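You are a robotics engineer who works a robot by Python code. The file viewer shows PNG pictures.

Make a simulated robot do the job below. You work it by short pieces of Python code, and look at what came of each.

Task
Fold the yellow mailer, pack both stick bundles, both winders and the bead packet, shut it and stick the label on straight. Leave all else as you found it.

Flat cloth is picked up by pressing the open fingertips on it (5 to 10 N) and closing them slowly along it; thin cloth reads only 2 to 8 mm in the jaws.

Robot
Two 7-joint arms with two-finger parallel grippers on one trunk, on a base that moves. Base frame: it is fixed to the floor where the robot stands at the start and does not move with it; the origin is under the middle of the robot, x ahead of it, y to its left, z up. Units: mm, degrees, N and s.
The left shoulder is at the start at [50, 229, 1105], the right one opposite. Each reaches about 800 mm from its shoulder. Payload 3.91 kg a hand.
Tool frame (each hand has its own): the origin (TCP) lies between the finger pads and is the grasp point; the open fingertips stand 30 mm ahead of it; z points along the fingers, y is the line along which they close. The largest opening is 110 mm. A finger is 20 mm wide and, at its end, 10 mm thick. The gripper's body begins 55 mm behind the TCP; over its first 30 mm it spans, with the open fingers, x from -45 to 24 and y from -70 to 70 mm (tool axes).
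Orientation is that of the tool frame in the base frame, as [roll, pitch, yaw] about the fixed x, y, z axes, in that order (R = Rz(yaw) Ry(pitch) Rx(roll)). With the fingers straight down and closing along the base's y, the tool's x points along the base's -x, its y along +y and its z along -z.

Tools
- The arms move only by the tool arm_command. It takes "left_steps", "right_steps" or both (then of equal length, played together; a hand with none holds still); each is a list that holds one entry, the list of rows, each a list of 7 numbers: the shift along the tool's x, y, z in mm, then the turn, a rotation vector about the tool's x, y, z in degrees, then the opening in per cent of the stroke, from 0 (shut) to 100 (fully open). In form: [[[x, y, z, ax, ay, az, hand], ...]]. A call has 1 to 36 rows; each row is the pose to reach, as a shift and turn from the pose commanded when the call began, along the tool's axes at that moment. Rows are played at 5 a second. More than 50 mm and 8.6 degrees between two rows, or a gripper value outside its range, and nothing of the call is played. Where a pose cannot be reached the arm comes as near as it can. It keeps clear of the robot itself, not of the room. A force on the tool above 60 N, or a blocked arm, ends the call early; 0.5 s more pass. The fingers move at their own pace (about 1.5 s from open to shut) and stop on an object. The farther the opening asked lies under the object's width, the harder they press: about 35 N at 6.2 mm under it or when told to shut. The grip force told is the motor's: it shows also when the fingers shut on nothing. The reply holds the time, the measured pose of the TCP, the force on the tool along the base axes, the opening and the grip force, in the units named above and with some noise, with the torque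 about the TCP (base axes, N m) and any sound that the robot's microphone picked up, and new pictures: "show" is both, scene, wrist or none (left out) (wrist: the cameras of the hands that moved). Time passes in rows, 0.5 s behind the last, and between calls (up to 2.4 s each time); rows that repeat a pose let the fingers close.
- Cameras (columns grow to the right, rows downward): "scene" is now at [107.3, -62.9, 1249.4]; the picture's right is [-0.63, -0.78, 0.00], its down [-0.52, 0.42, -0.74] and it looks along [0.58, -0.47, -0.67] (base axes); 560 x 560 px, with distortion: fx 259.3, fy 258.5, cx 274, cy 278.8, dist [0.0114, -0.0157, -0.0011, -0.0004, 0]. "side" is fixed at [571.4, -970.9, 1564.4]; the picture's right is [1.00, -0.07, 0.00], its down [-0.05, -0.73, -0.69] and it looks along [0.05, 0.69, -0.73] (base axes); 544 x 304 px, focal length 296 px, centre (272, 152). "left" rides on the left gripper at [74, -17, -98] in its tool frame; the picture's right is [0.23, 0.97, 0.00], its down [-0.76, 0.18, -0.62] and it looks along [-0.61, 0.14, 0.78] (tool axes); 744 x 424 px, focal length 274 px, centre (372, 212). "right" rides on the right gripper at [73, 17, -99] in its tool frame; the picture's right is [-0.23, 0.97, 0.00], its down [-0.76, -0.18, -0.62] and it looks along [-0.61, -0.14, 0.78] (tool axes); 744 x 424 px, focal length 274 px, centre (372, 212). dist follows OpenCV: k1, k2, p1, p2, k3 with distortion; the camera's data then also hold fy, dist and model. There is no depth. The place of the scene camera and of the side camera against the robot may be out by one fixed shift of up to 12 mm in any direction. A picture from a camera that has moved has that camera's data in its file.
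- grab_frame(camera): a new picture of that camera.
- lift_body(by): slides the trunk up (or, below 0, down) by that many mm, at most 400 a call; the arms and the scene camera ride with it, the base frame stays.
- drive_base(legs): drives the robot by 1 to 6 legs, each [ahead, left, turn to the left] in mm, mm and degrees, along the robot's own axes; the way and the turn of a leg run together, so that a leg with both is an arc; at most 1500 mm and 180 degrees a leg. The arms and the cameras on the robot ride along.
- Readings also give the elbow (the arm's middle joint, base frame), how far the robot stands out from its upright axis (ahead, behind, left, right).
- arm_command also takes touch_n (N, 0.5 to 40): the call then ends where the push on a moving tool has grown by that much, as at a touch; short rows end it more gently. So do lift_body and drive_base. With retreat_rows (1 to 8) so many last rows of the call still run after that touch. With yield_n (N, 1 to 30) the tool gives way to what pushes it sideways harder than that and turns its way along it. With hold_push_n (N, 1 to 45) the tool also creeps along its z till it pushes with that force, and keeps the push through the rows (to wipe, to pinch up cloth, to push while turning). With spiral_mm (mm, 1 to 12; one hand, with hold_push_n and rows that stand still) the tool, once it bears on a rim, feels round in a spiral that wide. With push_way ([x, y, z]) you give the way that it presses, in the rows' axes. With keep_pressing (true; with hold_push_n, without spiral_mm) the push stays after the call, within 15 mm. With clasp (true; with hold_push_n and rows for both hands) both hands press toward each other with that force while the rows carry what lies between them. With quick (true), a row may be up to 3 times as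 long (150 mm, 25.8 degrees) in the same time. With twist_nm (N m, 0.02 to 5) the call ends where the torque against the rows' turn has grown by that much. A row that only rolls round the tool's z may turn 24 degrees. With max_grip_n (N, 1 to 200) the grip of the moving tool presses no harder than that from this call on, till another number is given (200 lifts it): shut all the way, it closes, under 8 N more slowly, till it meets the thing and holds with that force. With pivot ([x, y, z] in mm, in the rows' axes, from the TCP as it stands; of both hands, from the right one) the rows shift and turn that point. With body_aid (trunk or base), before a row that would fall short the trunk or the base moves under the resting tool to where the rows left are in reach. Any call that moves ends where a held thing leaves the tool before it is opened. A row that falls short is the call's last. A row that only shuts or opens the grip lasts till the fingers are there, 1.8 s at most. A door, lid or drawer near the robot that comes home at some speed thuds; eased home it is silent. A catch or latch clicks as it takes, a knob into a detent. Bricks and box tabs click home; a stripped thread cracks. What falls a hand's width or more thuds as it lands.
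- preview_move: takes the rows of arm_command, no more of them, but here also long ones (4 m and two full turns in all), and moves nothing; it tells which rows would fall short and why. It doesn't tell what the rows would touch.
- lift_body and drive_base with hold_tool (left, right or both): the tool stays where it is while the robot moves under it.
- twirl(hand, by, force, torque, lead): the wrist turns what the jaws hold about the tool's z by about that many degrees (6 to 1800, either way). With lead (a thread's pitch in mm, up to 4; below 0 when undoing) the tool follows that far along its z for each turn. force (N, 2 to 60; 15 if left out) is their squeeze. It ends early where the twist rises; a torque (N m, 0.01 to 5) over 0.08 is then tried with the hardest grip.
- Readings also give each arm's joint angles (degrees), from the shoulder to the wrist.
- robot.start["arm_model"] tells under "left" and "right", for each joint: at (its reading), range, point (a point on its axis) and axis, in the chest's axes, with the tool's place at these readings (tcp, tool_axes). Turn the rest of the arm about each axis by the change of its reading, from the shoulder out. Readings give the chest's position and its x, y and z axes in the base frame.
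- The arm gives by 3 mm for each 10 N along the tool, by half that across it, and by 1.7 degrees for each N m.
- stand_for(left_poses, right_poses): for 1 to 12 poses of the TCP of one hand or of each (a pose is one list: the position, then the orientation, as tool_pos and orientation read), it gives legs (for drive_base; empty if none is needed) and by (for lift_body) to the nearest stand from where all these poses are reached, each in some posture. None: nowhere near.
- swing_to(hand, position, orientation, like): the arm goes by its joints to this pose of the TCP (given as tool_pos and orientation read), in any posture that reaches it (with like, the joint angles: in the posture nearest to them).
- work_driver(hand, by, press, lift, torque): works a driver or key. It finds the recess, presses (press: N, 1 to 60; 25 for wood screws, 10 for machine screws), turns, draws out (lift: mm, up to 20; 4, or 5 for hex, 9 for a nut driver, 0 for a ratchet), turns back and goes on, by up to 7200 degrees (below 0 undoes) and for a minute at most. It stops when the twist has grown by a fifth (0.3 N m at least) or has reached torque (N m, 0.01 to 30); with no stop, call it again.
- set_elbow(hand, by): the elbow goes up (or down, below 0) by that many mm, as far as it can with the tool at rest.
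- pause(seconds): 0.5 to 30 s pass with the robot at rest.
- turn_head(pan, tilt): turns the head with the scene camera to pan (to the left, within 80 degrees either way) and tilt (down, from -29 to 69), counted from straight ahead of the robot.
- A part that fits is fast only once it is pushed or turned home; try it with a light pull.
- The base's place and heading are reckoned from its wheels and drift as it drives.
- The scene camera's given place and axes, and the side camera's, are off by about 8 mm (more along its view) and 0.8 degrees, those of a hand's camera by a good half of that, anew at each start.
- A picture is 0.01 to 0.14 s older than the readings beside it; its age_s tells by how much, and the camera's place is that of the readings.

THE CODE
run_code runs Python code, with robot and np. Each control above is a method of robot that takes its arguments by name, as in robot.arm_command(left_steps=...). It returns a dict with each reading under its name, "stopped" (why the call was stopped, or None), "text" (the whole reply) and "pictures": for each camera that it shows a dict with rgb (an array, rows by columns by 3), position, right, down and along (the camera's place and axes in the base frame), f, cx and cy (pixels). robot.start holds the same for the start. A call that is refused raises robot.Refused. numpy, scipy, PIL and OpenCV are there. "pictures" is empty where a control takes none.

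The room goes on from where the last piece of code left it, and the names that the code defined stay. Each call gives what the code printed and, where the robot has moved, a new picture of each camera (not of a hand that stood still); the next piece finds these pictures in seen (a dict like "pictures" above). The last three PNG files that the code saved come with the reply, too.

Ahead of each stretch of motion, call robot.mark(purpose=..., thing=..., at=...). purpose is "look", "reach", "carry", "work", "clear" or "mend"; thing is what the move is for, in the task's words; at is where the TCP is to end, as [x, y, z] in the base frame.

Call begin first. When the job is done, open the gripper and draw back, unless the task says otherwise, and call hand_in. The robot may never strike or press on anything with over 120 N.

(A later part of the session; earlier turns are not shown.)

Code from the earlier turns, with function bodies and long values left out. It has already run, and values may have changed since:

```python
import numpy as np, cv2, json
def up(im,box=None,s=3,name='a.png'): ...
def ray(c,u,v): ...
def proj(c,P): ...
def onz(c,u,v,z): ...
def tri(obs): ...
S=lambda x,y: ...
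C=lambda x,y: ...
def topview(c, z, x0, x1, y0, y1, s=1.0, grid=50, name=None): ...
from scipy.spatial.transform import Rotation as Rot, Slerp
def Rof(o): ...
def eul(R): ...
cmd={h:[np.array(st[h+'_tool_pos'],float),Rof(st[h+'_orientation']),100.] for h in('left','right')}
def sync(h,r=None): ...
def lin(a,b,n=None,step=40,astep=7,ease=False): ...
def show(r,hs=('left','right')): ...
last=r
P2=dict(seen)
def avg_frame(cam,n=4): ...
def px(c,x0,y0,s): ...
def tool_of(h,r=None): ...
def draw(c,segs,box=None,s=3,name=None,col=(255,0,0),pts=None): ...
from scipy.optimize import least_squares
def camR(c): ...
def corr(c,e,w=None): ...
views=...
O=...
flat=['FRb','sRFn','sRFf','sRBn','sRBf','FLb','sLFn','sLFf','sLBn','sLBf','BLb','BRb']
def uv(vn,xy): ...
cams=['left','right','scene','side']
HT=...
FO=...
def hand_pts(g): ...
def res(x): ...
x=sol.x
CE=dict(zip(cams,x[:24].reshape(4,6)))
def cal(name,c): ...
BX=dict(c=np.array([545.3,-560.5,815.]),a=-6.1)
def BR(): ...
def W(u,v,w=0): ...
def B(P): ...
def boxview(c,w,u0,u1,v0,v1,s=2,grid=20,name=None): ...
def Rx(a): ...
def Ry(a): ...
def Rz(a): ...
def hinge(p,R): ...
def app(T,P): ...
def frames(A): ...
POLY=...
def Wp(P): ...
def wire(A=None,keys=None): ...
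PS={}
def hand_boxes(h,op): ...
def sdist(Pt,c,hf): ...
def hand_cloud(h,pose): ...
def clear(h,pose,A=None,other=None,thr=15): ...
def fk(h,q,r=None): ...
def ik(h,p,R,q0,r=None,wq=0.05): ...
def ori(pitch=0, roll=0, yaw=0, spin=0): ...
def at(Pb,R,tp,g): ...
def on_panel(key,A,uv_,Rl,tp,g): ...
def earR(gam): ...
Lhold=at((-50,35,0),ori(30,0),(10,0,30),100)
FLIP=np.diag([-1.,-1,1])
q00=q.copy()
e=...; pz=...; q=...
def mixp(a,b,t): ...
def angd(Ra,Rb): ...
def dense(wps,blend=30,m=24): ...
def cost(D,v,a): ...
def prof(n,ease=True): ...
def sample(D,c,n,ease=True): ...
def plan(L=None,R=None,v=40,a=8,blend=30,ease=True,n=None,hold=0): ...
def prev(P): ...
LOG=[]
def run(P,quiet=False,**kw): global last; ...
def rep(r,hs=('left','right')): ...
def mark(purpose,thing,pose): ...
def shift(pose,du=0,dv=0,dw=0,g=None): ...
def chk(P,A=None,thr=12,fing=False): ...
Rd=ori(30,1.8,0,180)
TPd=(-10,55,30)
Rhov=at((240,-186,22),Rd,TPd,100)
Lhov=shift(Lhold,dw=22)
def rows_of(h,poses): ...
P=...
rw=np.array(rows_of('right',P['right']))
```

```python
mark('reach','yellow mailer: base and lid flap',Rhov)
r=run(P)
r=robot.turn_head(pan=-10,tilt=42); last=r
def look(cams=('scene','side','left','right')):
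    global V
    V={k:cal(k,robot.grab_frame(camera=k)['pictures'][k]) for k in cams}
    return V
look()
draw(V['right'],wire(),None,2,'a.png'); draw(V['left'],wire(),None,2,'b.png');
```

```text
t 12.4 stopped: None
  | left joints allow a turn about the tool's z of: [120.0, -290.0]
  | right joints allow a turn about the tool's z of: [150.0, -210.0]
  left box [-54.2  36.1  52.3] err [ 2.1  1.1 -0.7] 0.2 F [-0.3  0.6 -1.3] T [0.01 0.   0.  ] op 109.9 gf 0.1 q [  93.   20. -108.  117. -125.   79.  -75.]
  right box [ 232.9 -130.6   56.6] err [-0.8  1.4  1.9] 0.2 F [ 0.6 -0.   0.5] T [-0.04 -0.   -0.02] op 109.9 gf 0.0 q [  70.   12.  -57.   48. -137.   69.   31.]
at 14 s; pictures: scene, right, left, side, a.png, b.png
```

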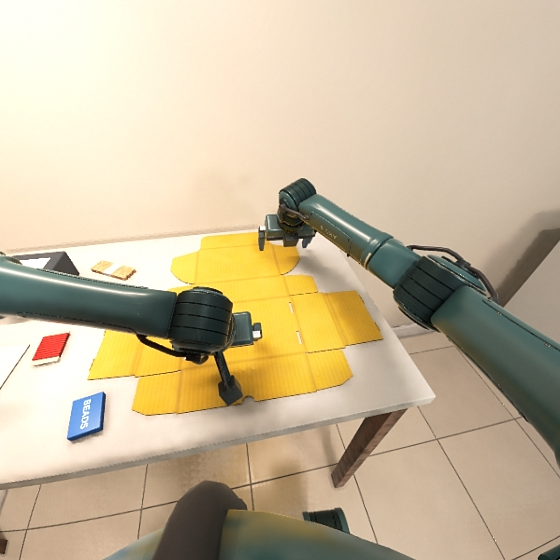

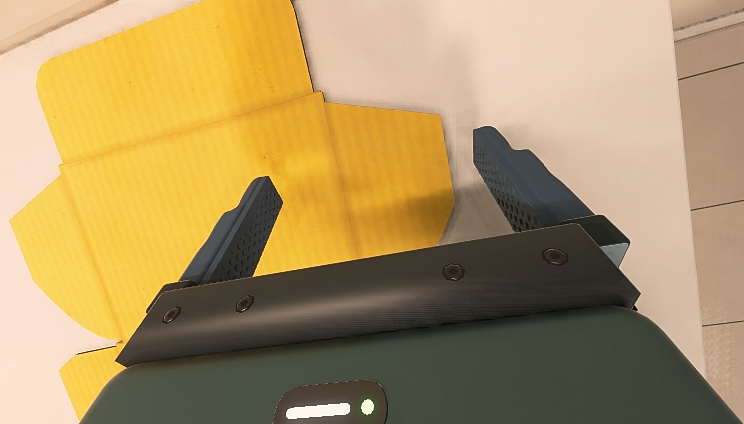

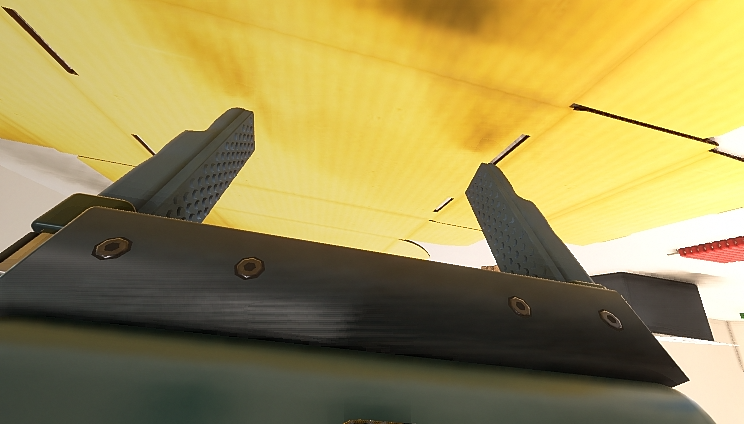

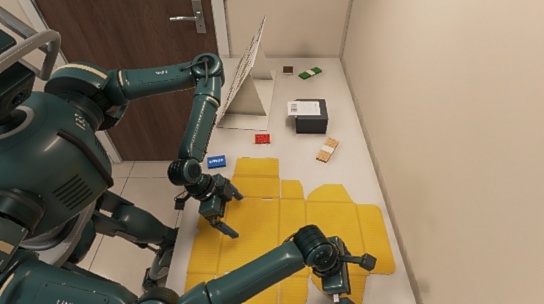

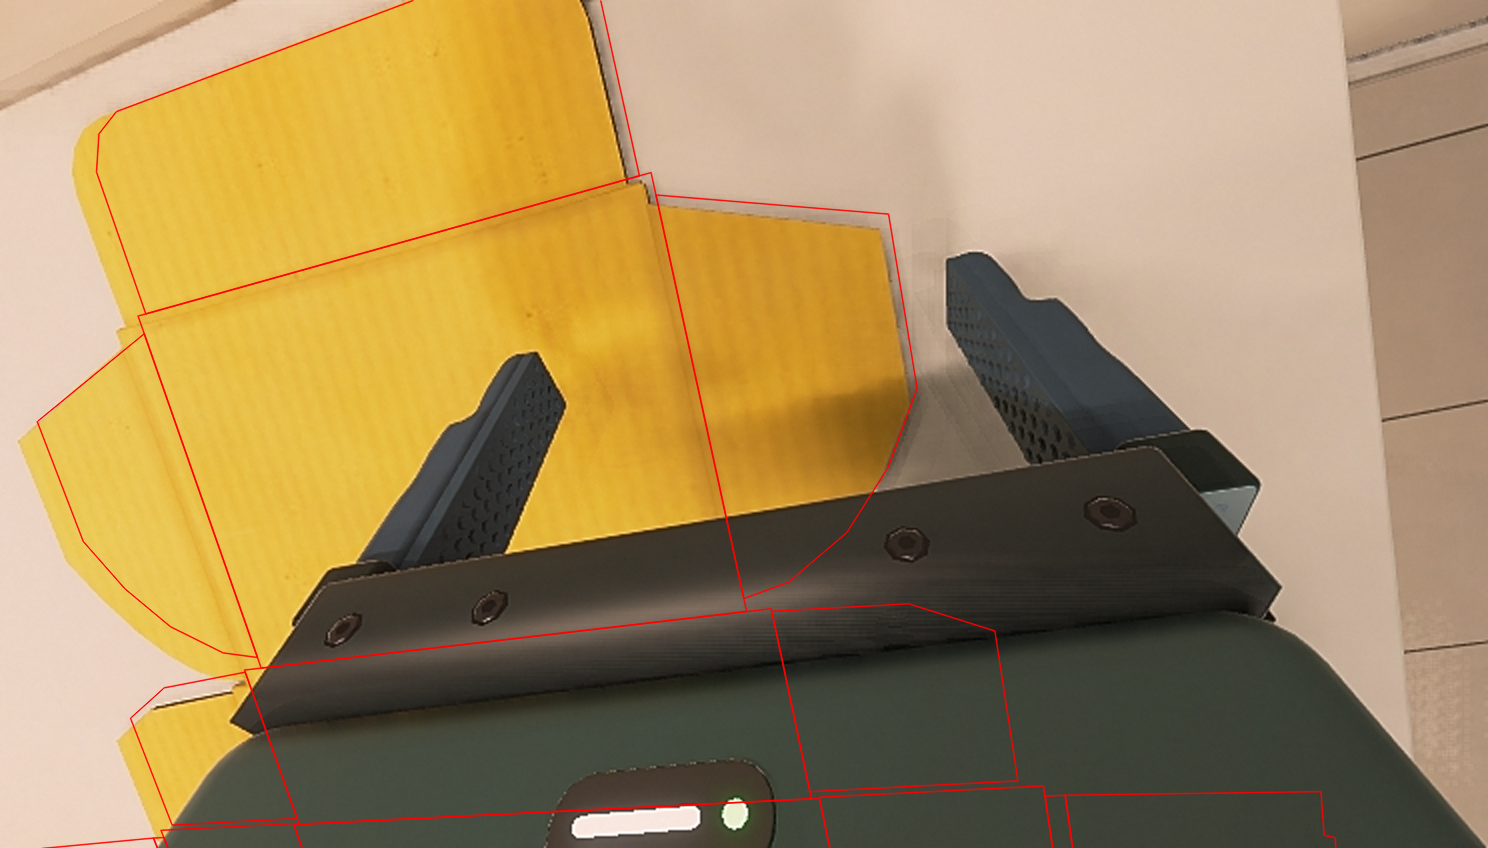

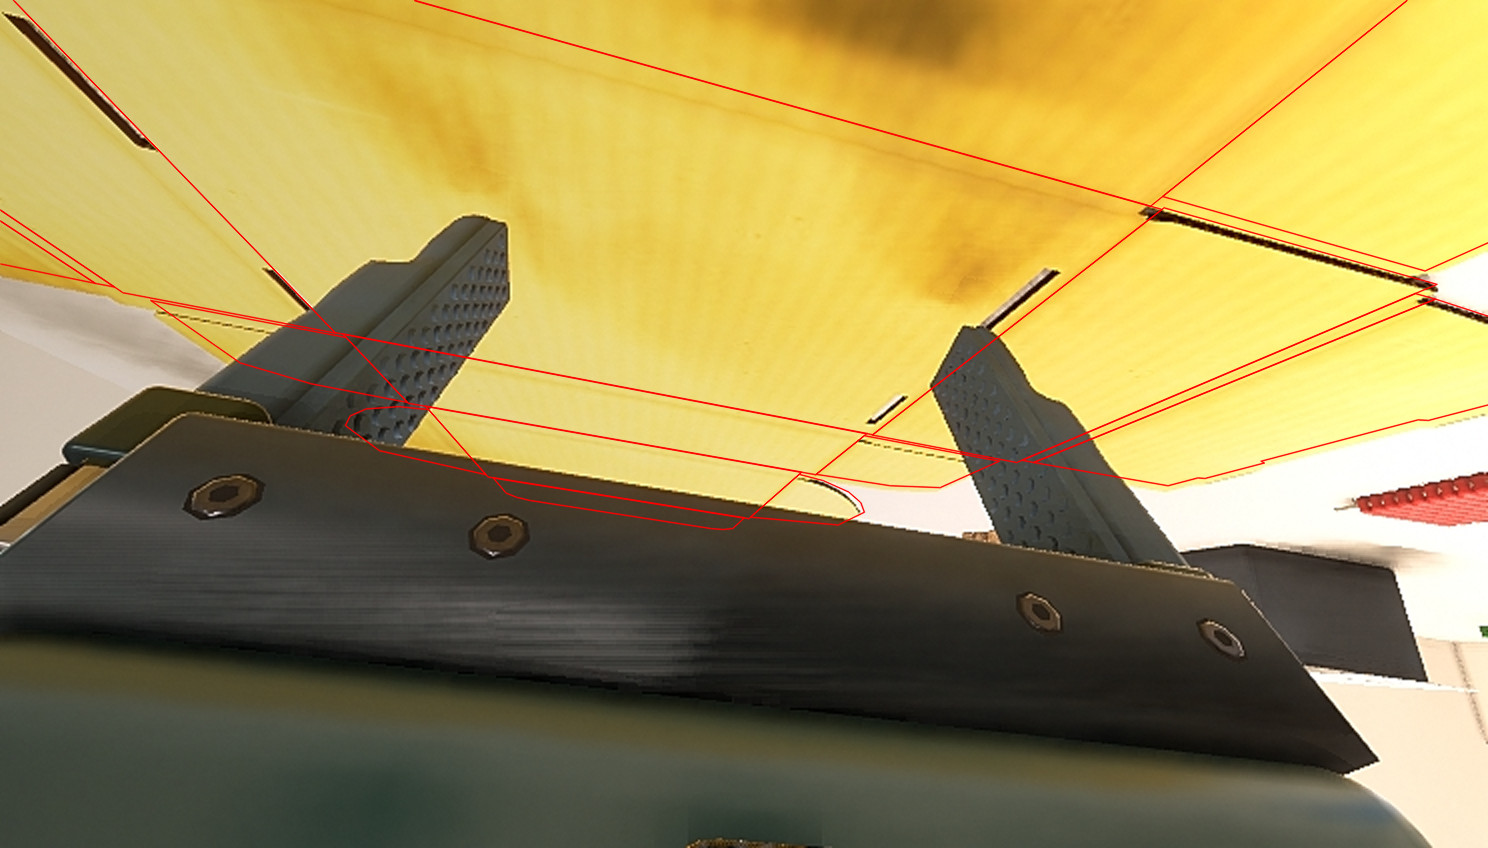

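```python
def way(h,d): return [float(x) for x in cmd[h][1].T@BR()@np.array(d,float)]
def tip(h,tp,r=None):
    p,R=tool_of(h,r); return B(p+R@np.array(tp,float)).round(1)
mark('work','hold the mailer base down',Lhold)
r=run(plan(L=[shift(Lhold,dw=-6)],v=5,ease=False),touch_n=3)
print(tip('left',(10,55,30)),tip('left',(10,-55,30)))
r=run({'left':[tuple(cmd['left'])]*6},hold_push_n=28,push_way=way('left',(0,0,-1)),keep_pressing=True)
print(tip('left',(10,55,30)),tip('left',(10,-55,30)))
Rdn=at((240,-184,-8),Rd,TPd,100)
mark('reach','lid flap of the mailer',Rdn)
r=run(plan(R=[Rdn],v=4,ease=False),touch_n=2.5)
print(tip('right',TPd),tip('right',(-10,-55,30)))
look()
draw(V['right'],wire(),(250,40,600,280),4,'a.png');
```

```text
t 15.2 stopped: stopped in row 5 (left hand): the force on the tool changed by as much as was asked; the commanded pose now lies on the row's line, as far along as the tool got
  | left joints allow a turn about the tool's z of: [130.0, -290.0]
  | stopped in row 5 (left hand): the force on the tool changed by as much as was asked; the commanded pose now lies on the row's line, as far along as the tool got
  left box [-56.1  35.8  39.1] err [0. 0. 0.] 0.0 F [-0.4  0.2  0.5] T [0.05 0.02 0.01] op 109.9 gf 0.0 q [  92.   19. -109.  117. -127.   79.  -75.]
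  right box [ 232.8 -130.8   56.8] err [-0.8  1.2  2.1] 0.2 F [0.5 0.3 0. ] T [-0.02 -0.01  0.  ] op 109.9 gf 0.1 
[-49.9  90.8   8. ] [-49.8 -19.2   8.2]
t 16.5 stopped: None
  | left_mean force: [-2.12, 4.23, 21.68]
  | left_still pressing with: 28
  | right_mean force: [-0.01, -0.01, 0.0]
  | left joints allow a turn about the tool's z of: [130.0, -280.0]
  left box [-56.5  35.9  39.2] err [0. 0. 0.] 0.0 F [-3.   5.  27.9] T [ 0.15 -0.08 -0.02] op 109.8 gf 0.0 q [  92.   19. -110.  117. -129.   79.  -74.]
  right box [ 231.6 -131.8   57.5] err [-2.   0.2  2.8] 0.5 F [-1.2 -0.4  0.7] T [ 0.03 -0.05 -0.01] op 109.9 gf 0.0 
[-49.8  90.9   8.2] [-49.7 -19.1   8.4]
t 18.4 stopped: stopped in row 7 (right hand): the force on the tool changed by as much as was asked; the commanded pose now lies on the row's line, as far along as the tool got
  | left_still pressing with: 28
  | right joints allow a turn about the tool's z of: [150.0, -210.0]
  | stopped in row 7 (right hand): the force on the tool changed by as much as was asked; the commanded pose now lies on the row's line, as far along as the tool got
  left box [-56.5  35.8  39.2] err [ 0.  -0.1  0. ] 0.0 F [-2.6  4.5 27. ] T [ 0.17 -0.06 -0.03] op 109.8 gf 0.1 
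  right box [ 231.8 -131.6   38.2] err [0. 0. 0.] 0.0 F [ 0.3 -0.3  0.4] T [-0.07  0.   -0.01] op 109.9 gf 0.0 q [  69.   11.  -58.   46. -138.   67.   31.]
[ 238.3 -185.7    5.6] [238.3 -75.7   8.9]
at 18 s; pictures: scene, right, left, side, a.png
```

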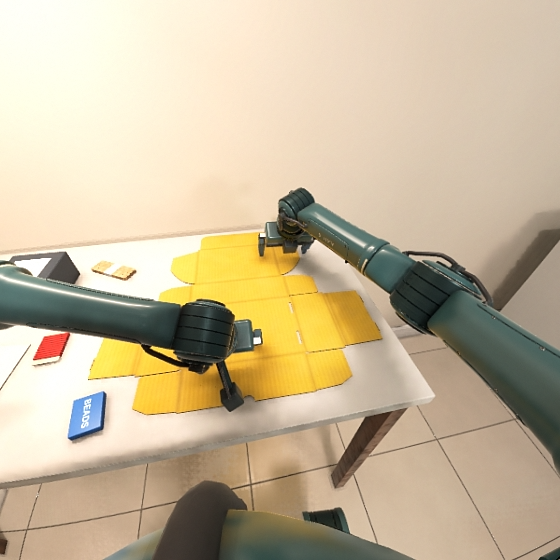

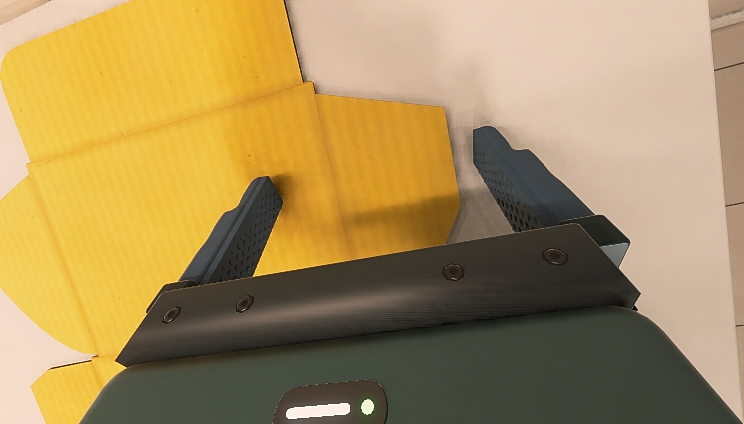

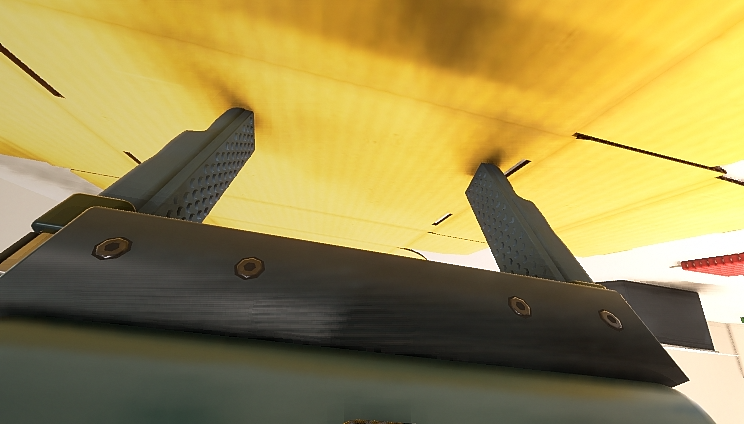

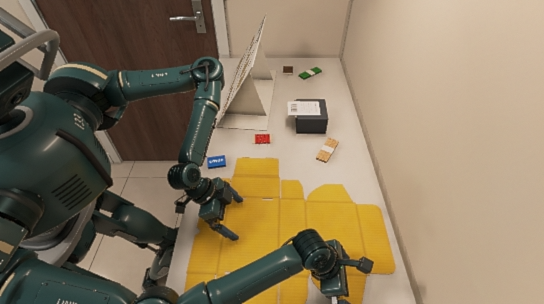

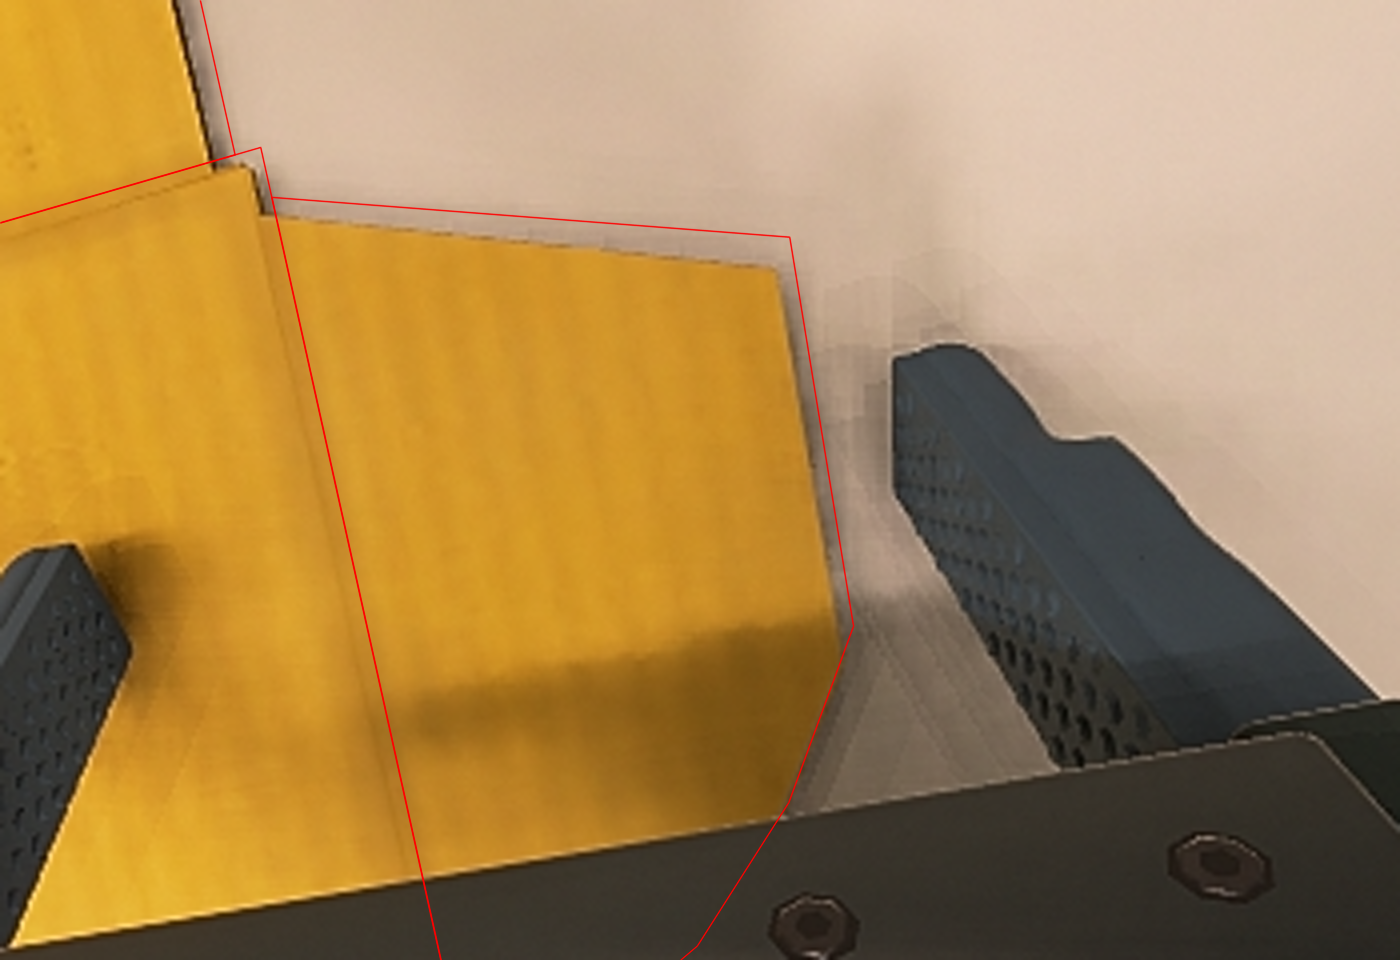

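```python
P3={k:avg_frame(k,2) for k in('left','right','scene','side')}
up(P3['right']['rgb'],(0,0,500,424),3,'a.png')
up(P3['left']['rgb'],(0,20,744,280),2.2,'b.png')
up(P3['scene']['rgb'],(60,220,440,440),4,'c.png')
print(last['chest position'],last['chest axes'],last['robot x, y, heading'])
```

```text
[67.8, -505.4, 1106.5] [[0.9955, -0.0951, 0.0023], [0.0951, 0.9955, -0.0003], [-0.0023, 0.0005, 1.0]] [75.1, -506.5, -5.5]
at 18 s; pictures: a.png, b.png, c.png
```

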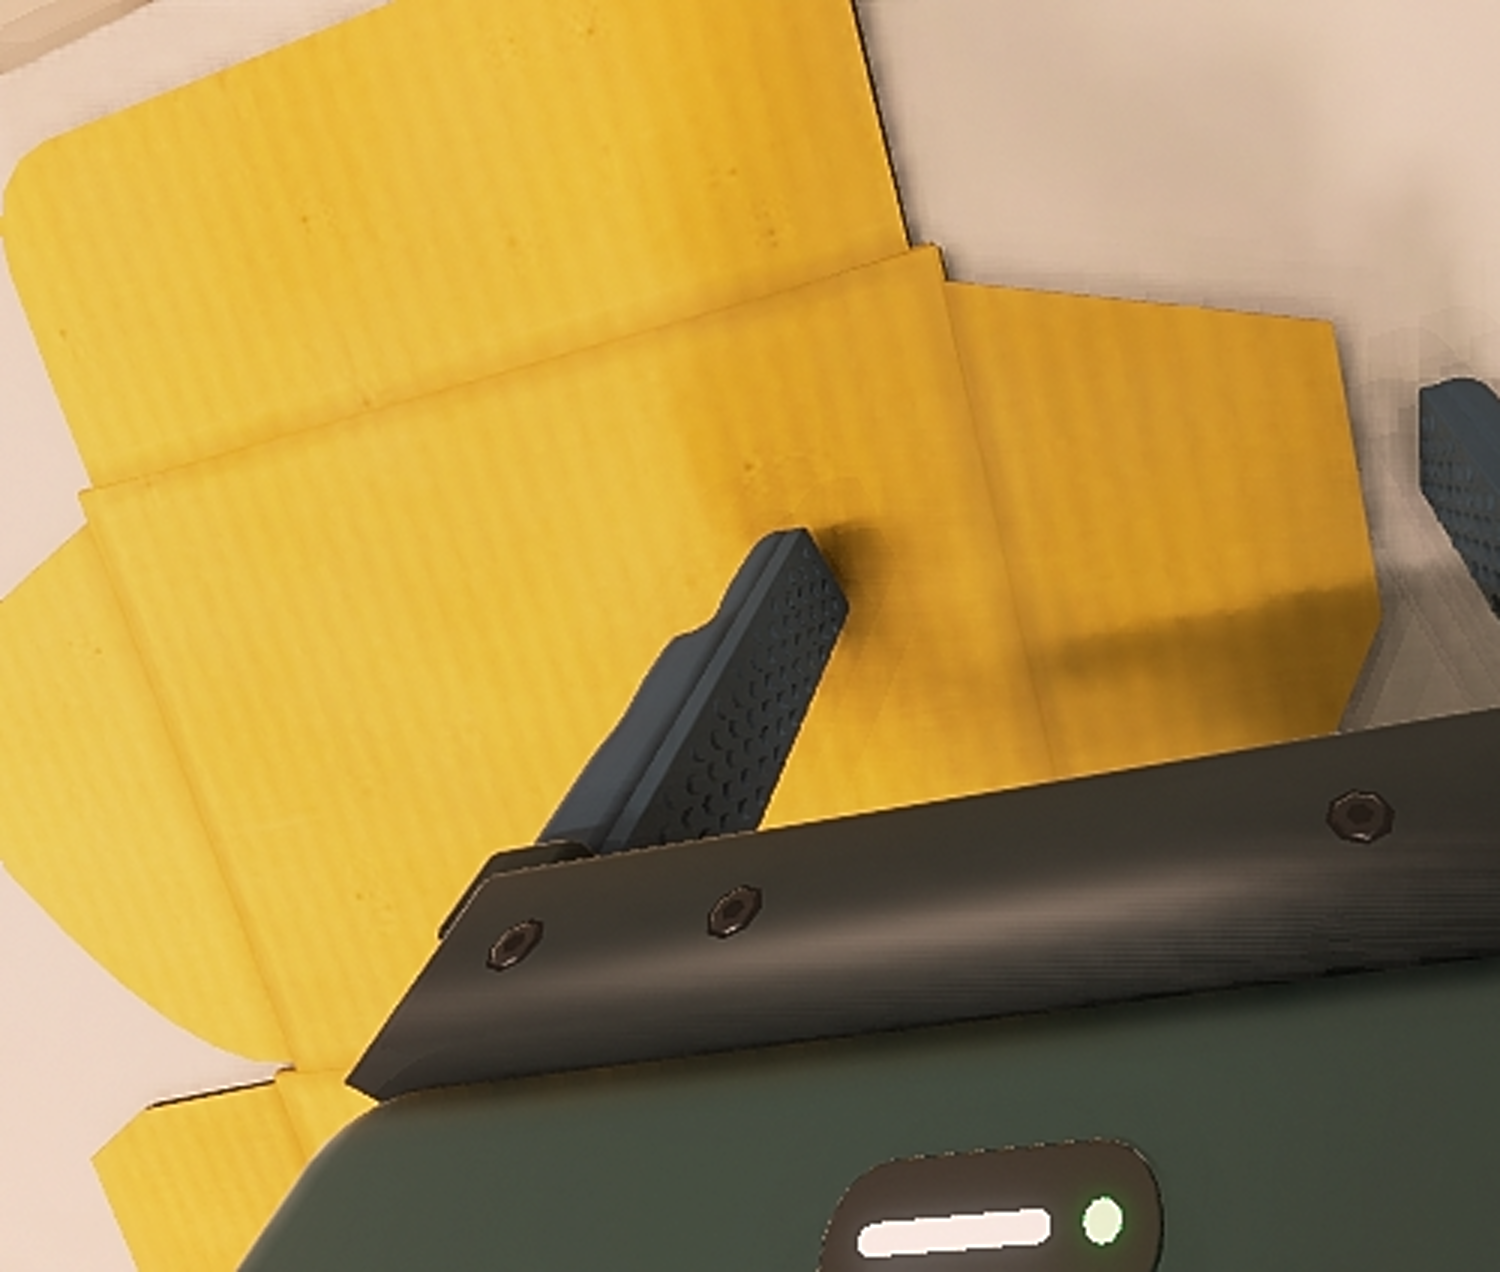

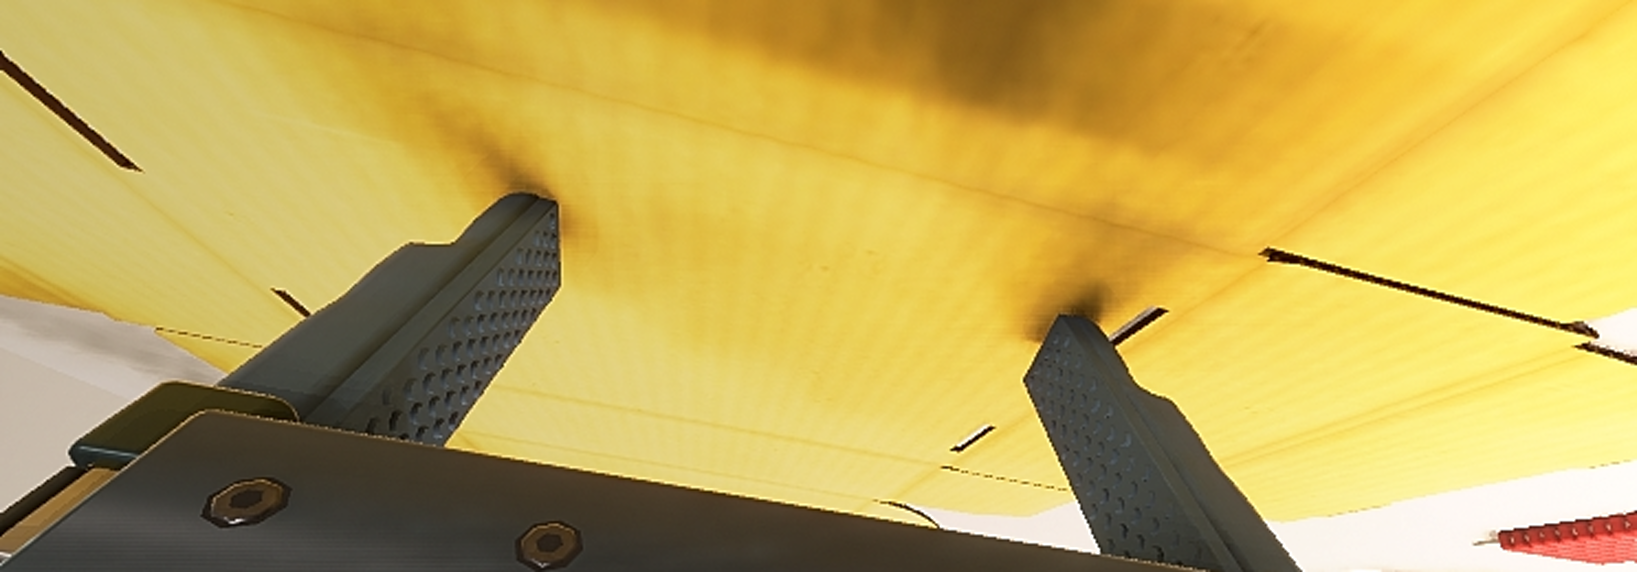

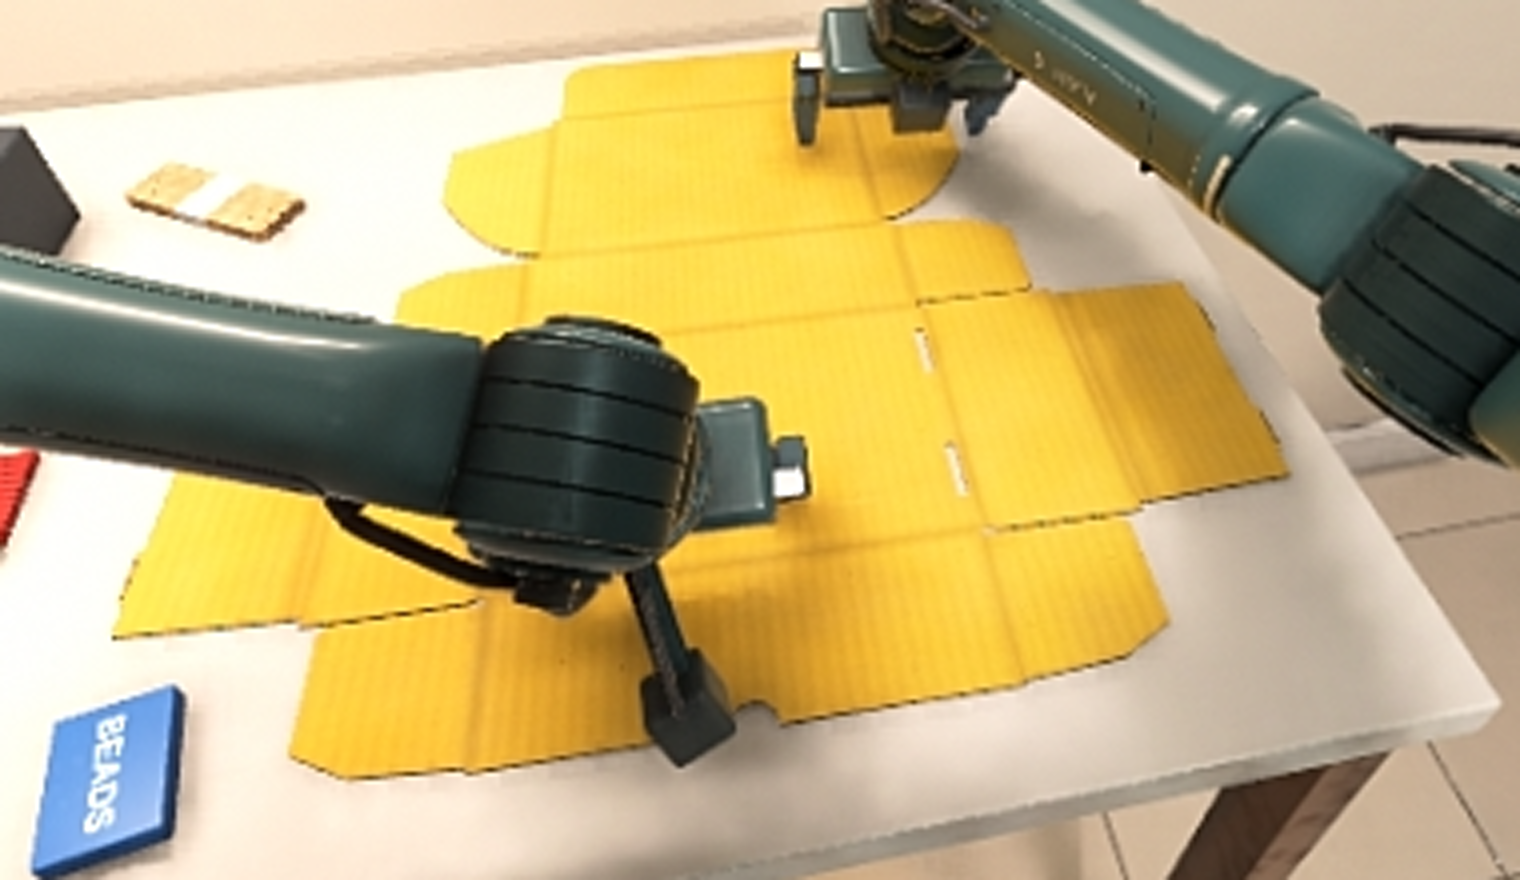

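```python
views.update({'r3':('right',P3['right'],None,(0,0,3)),'l3':('left',P3['left'],None,(0,20,2.2)),'sc3':('scene',P3['scene'],None,(60,220,4))})
add={'sc3':dict(FRb=(988,531),FRea=(1169,624),FReb=(1131,655),FRw=(1027,683),sRFn=(964,494),sRFf=(951,445),sRBn=(928,371),sRBf=(919,330),RiF=(1290,474),RiB=(1183,281),LiF=(112,638),FLb=(480,603),FLea=(289,756),FLeb=(340,779),FLw=(466,773),
   BRb=(917,304),BRe0=(1032,287),BLe1=(402,292),dL=(452,153),tuckL=(563,119),Lo=(299,628),na=(779,724)),
 'l3':dict(FLb=(1263,254),sLFn=(1157,311),sLBn=(988,427),sLBf=(956,450),BLb=(942,466),sRFf=(131,166),sRBn=(282,291),FLe0=(1597,331),Lo=(1637,362)),
 'r3':dict(tuckL=(94,488),BLe1=(91,1160),BLe2=(148,1107),dRc=(1332,322),tuckR=(911,246),dRh=(946,281)),
 'side':dict(BLe2=(609,745),tuckR=(877,1094)),}
O['BLe1']['side']=(596,721)
O['tuckL']=dict(sc2=(556,100),side=(827,815),r2=(1027,1166))
del O['lidL']
del add['l3']['Lo']
for v,d in add.items():
    for n,q in d.items(): O.setdefault(n,{})[v]=q
O={n:d for n,d in O.items() if len(d)>=2}
names=list(O); vn=list(views)
X0=np.array([tri([(corr(views[v][1],CE[views[v][0]]),*uv(v,q)) for v,q in O[n].items()])[0] for n in names])
def res(x):
    E=dict(zip(cams,x[:24].reshape(4,6))); w=x[24:27]; g=x[27:33]; zt=x[33]; nv=6*len(vn); EV=dict(zip(vn,x[34:34+nv].reshape(-1,6))); X=x[34+nv:].reshape(-1,3); out=[]
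    cc={v:corr(c,E[k]+EV[v],w if b==0 else None) for v,(k,c,b,_) in views.items()}
    for v in vn:
        idx=[i for i,n in enumerate(names) if v in O[n]]
        out+=list(((proj(cc[v],X[idx])-np.array([uv(v,O[names[i]][v]) for i in idx]))/0.5).ravel())
        out+=list(EV[v][:3]/0.8)+list(EV[v][3:]/0.12)
    for i,n in enumerate(names):
        if n in flat: out.append((X[i,2]-zt)/0.2)
    for h in('left','right'):
        q=(np.array(FO[h])+.5)/3-.5+np.array([100,80])
        out+=list((proj(corr(HT[h],E[h]),hand_pts(g))-q).ravel()/0.7)
    for k in cams:
        s=0.6 if k in('left','right') else 1
        out+=list(E[k][:3]/(8*s+(6 if k in('scene','side') else 0)))+list(E[k][3:]/(0.8*s))
    out+=list(w/np.array([10,10,0.6])); out+=[(g[0]-9.6)/0.5,(g[1]-30)/1.5,(zt-822.8)/0.7]
    return np.array(out)
x0=np.concatenate([x[:34],np.zeros(6*len(vn)),X0.ravel()])
sol=least_squares(res,x0,loss='soft_l1',max_nfev=40)
x2=sol.x; CE2=dict(zip(cams,x2[:24].reshape(4,6)))
print(CE2,x2[24:34],np.sqrt(np.mean(sol.fun**2)))
print(dict(zip(vn,x2[34:34+6*len(vn)].reshape(-1,6))))
XP=dict(zip(names,x2[34+6*len(vn):].reshape(-1,3)))
for n in names: print(n,B(XP[n]).round(1))
```

```text
{'left': array([ 1.26,  6.42, 10.86, -0.52,  0.13, -0.2 ]), 'right': array([ 2.36,  3.49, -4.13, -0.2 , -0.22,  0.45]), 'scene': array([ 4.41, -8.58,  1.66,  0.37, -0.48, -0.38]), 'side': array([ 3.49, -4.05,  3.55,  0.09, -0.09,  0.14])} [ -0.88   7.96  -0.04   9.46  27.88  22.78 -64.05  45.61  25.21 822.73] 0.6693256979397438
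{'side': array([ 0.01, -0.01,  0.01,  0.  , -0.  ,  0.  ]), 'sc0': array([-0.34, -0.19,  0.03,  0.05, -0.18,  0.03]), 'r0': array([ 0.08,  0.17, -0.32, -0.05, -0.02,  0.02]), 'l0': array([-0.13, -0.29, -0.17,  0.1 , -0.02,  0.01]), 'l2': array([ 0.19,  0.34,  0.37, -0.02,  0.02,  0.01]), 'r2': array([ 0.08,  0.22, -0.13, -0.05,  0.02,  0.06]), 'sc2': array([ 0.52,  0.22, -0.92, -0.11,  0.12, -0.05]), 'r3': array([ 0.17, -0.16,  0.17,  0.04,  0.03,  0.01]), 'l3': array([ 0.5 , -0.26, -0.56, -0.02,  0.04, -0.04]), 'sc3': array([-0.11, -0.05,  0.83,  0.05,  0.01,  0.01])}
FRb [ -80.1 -118.9    7.8]
FRea [-136.1 -189.4    5.4]
FReb [-149.5 -164.5    8. ]
FRw [-153.8 -117.5    5.9]
sRFn [ -57.7 -113.9    7.7]
sRFf [ -26.5 -114.     7.7]
sRBn [  24.1 -113.     7.7]
sRBf [  54.1 -113.1    7.7]
RiF [ -69.1 -280.6    3.2]
LiF [-74.8 273.3   7.1]
LiB [ 65.1 273.4   8.8]
FLb [-80.5 114.    7.6]
FLea [-138.1  184.5    6.1]
FLeb [-150.9  160.4    6.6]
FLw [-155.3  111.5    5.7]
sLFn [-58.1 109.5   7.8]
sLFf [-28.  110.1   7.8]
sLBn [ 23.  109.3   7.8]
sLBf [ 52.9 110.5   7.7]
BLb [ 76.3 114.3   7.7]
BRb [  76.3 -116.6    7.7]
BLe0 [ 78.1 184.7   7.9]
BLe1 [131.5 185.    7.3]
dL [268.9 174.4   6.4]
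tuckL [299.7 100.3   8. ]
na [-155.1  -13.4    6.6]
nb [-154.8    9.2    5.7]
Lo [-80.6 192.9   6.6]
BLe2 [143.3 164.4   4.1]
tuckR [ 296.4 -107.8   21.1]
at 18 s; pictures: none, as the robot has not moved
```

```python
CE=CE2
BX['c']=W(-2,-1.8,7.7); BX['a']=-6.15
print(BX)
boxview(cal('side',P2['side']),0,-180,390,-200,300,2.4,grid=10,name='t1.png')
boxview(cal('left',P2['left']),0,-170,110,-300,300,2.6,grid=10,name='t2.png')
boxview(cal('right',P3['right']),0,120,390,-220,200,3.4,grid=10,name='t3.png');
```

```text
{'c': array([ 543.12, -562.08,  822.7 ]), 'a': -6.15}
at 18 s; pictures: t1.png, t2.png, t3.png
```

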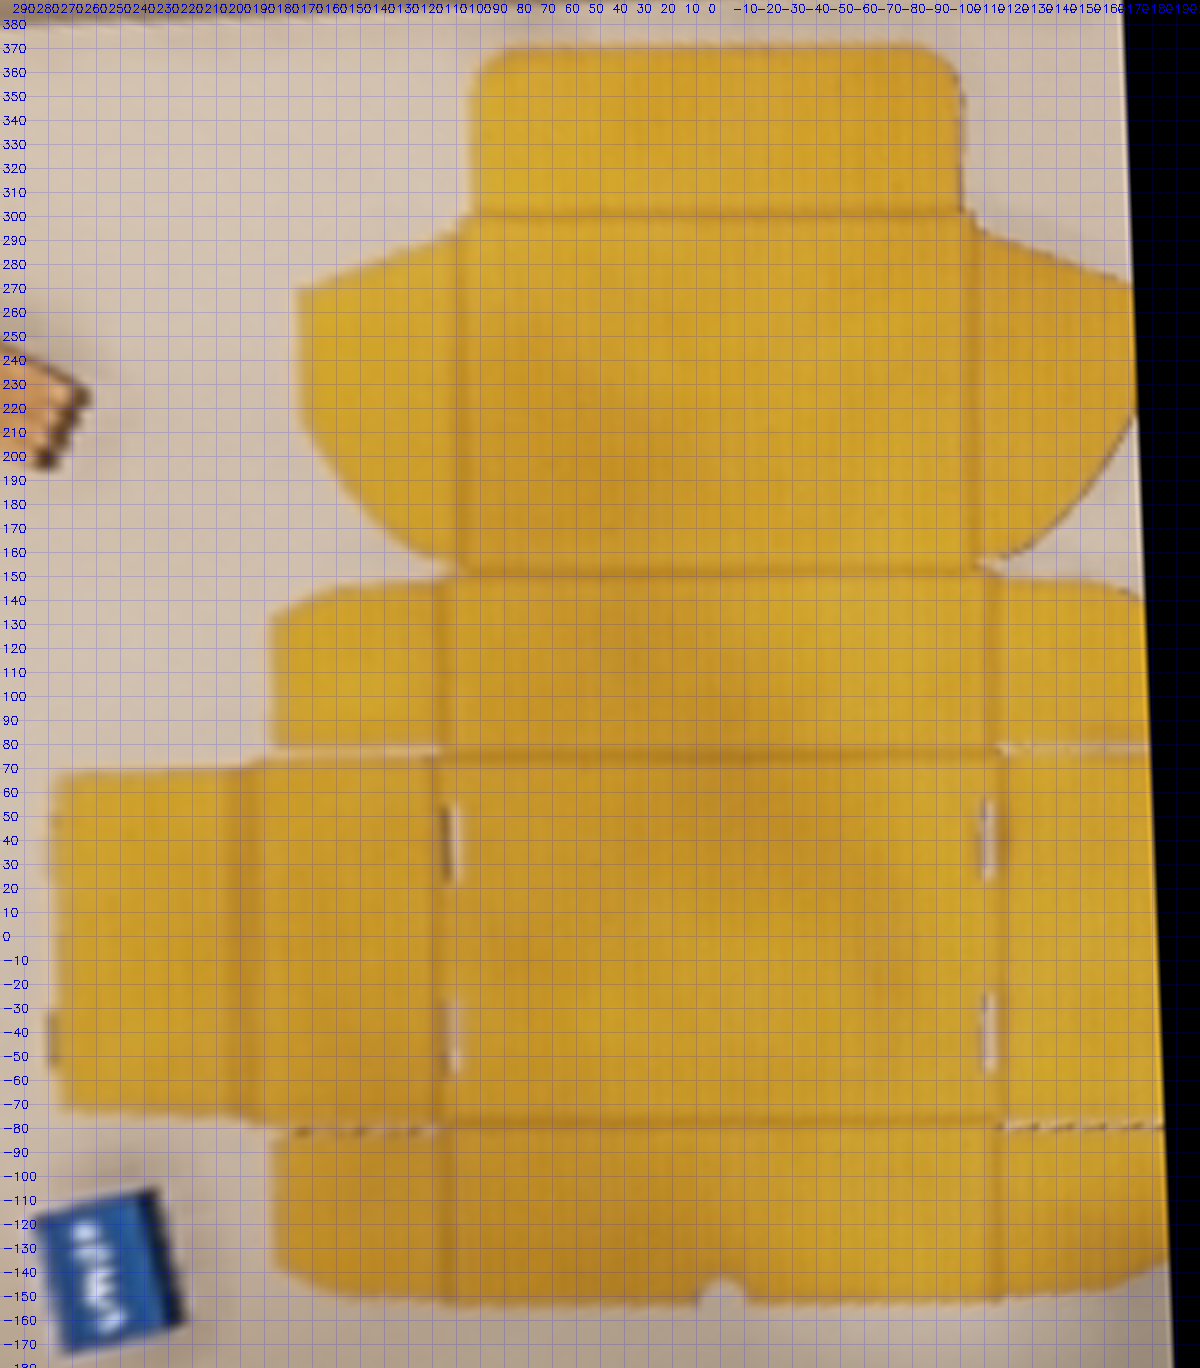

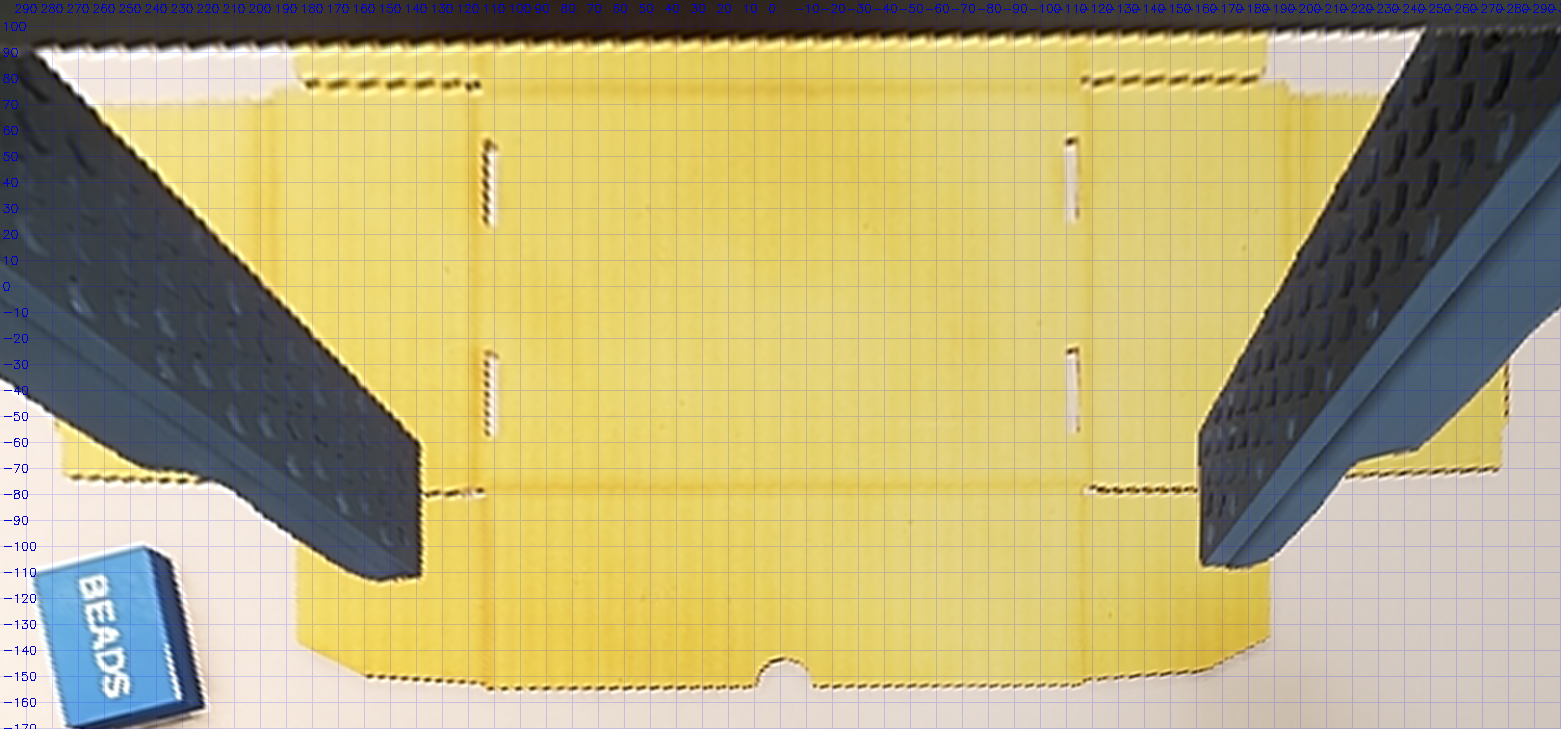

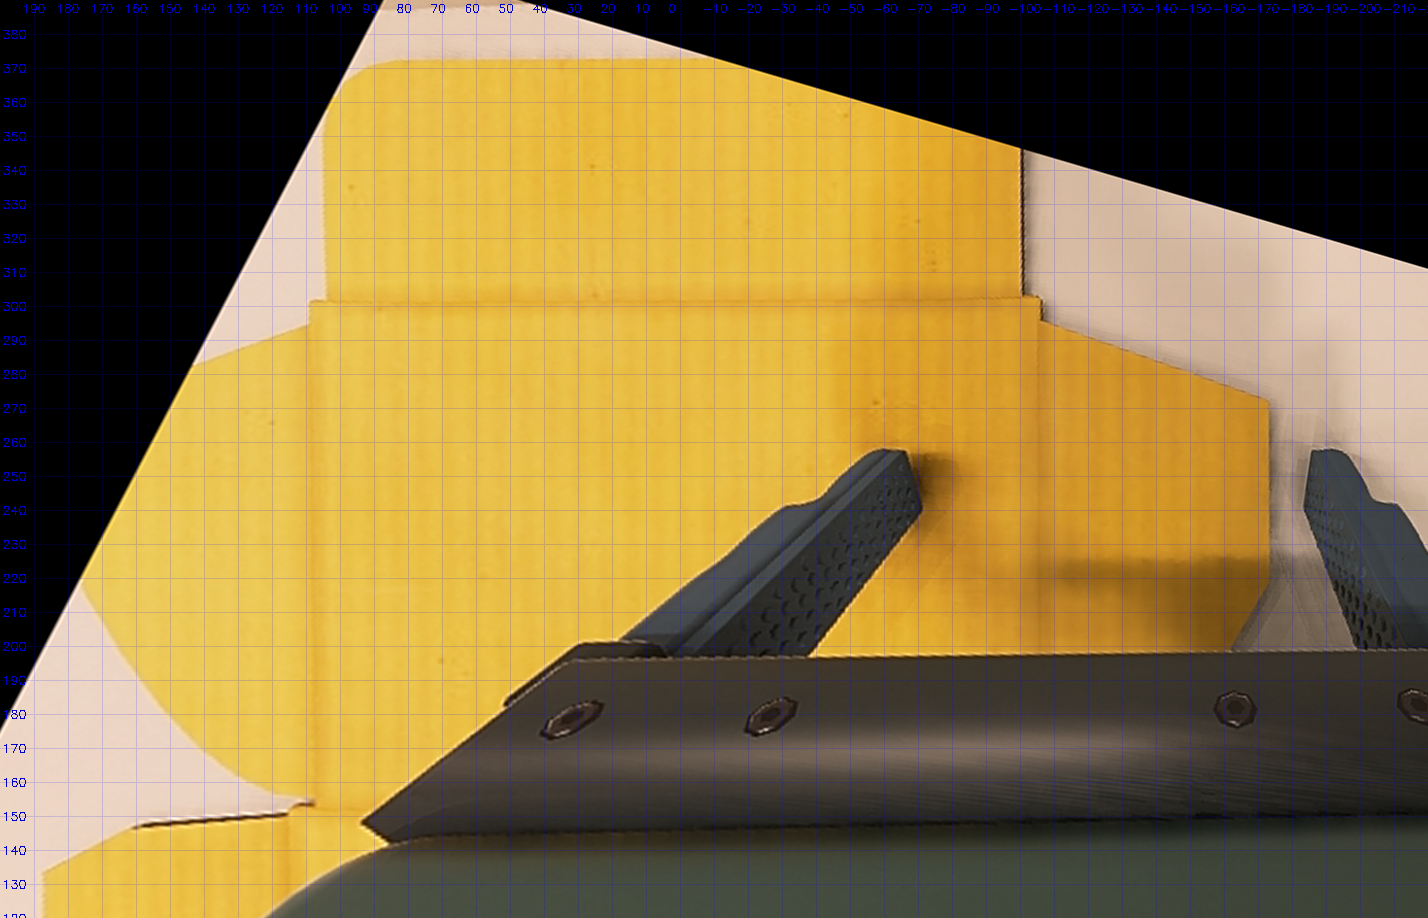

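```python
K=0.983
for k in POLY:
    POLY[k]=[(a*K,b*K) for a,b in POLY[k]]; PS[k]=PS[k]*K
DM=dict(uF=76.5,uL=151.5,uT=301,vE=115,vD=106.3,vO=118,vS=194.7,vI=201)
def frames(A):
    T={'base':np.eye(4)}
    T['F']=hinge((-DM['uF'],0,0),Ry(A['F'])); T['Bk']=hinge((DM['uF'],0,0),Ry(-A['Bk']))
    T['lid']=T['Bk']@hinge((DM['uL'],0,0),Ry(-A['lid'])); T['tuck']=T['lid']@hinge((DM['uT'],0,0),Ry(-A['tuck']))
    for s,k in((1,'L'),(-1,'R')):
        T['F'+k]=T['F']@hinge((0,DM['vE']*s,0),Rx(s*A['F'+k])); T['B'+k]=T['Bk']@hinge((0,DM['vE']*s,0),Rx(s*A['B'+k]))
        T['d'+k]=T['lid']@hinge((0,DM['vD']*s,0),Rx(s*A['d'+k]))
        T['o'+k]=hinge((0,DM['vO']*s,0),Rx(s*A['o'+k]))
        T['s'+k]=T['o'+k]@hinge((0,DM['vS']*s,0),Rx(s*A['i'+k]/2)); T['i'+k]=T['s'+k]@hinge((0,DM['vI']*s,0),Rx(s*A['i'+k]/2))
    return T
tg=shift(tuple(cmd['right']),dv=18,dw=-0.2)
mark('work','lift the lid flap by its edge',tg)
r=run(plan(R=[tg],v=2.5,ease=False),touch_n=3)
print(tip('right',TPd),tip('right',(-10,-55,30)))
look()
draw(V['right'],wire(),(250,40,600,280),4,'a.png');
```

```text
t 19.6 stopped: stopped in row 3 (right hand): the force on the tool changed by as much as was asked; the commanded pose now lies on the row's line, as far along as the tool got
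  | left_still pressing with: 28
  | right joints allow a turn about the tool's z of: [150.0, -210.0]
  | stopped in row 3 (right hand): the force on the tool changed by as much as was asked; the commanded pose now lies on the row's line, as far along as the tool got
  left box [-54.5  37.6  31.5] err [ 0.1 -0.1  0. ] 0.1 F [-3.4  4.3 26.1] T [ 0.18 -0.06 -0.04] op 109.8 gf 0.1 
  right box [ 234.6 -125.    30.1] err [0. 0. 0.] 0.0 F [0.3 1.8 0.3] T [-0.01 -0.04  0.03] op 109.8 gf 0.0 q [  69.   11.  -58.   46. -138.   67.   31.]
[ 241.3 -178.8   -2.8] [241.  -68.9   1.2]
at 20 s; pictures: scene, right, side, a.png
```

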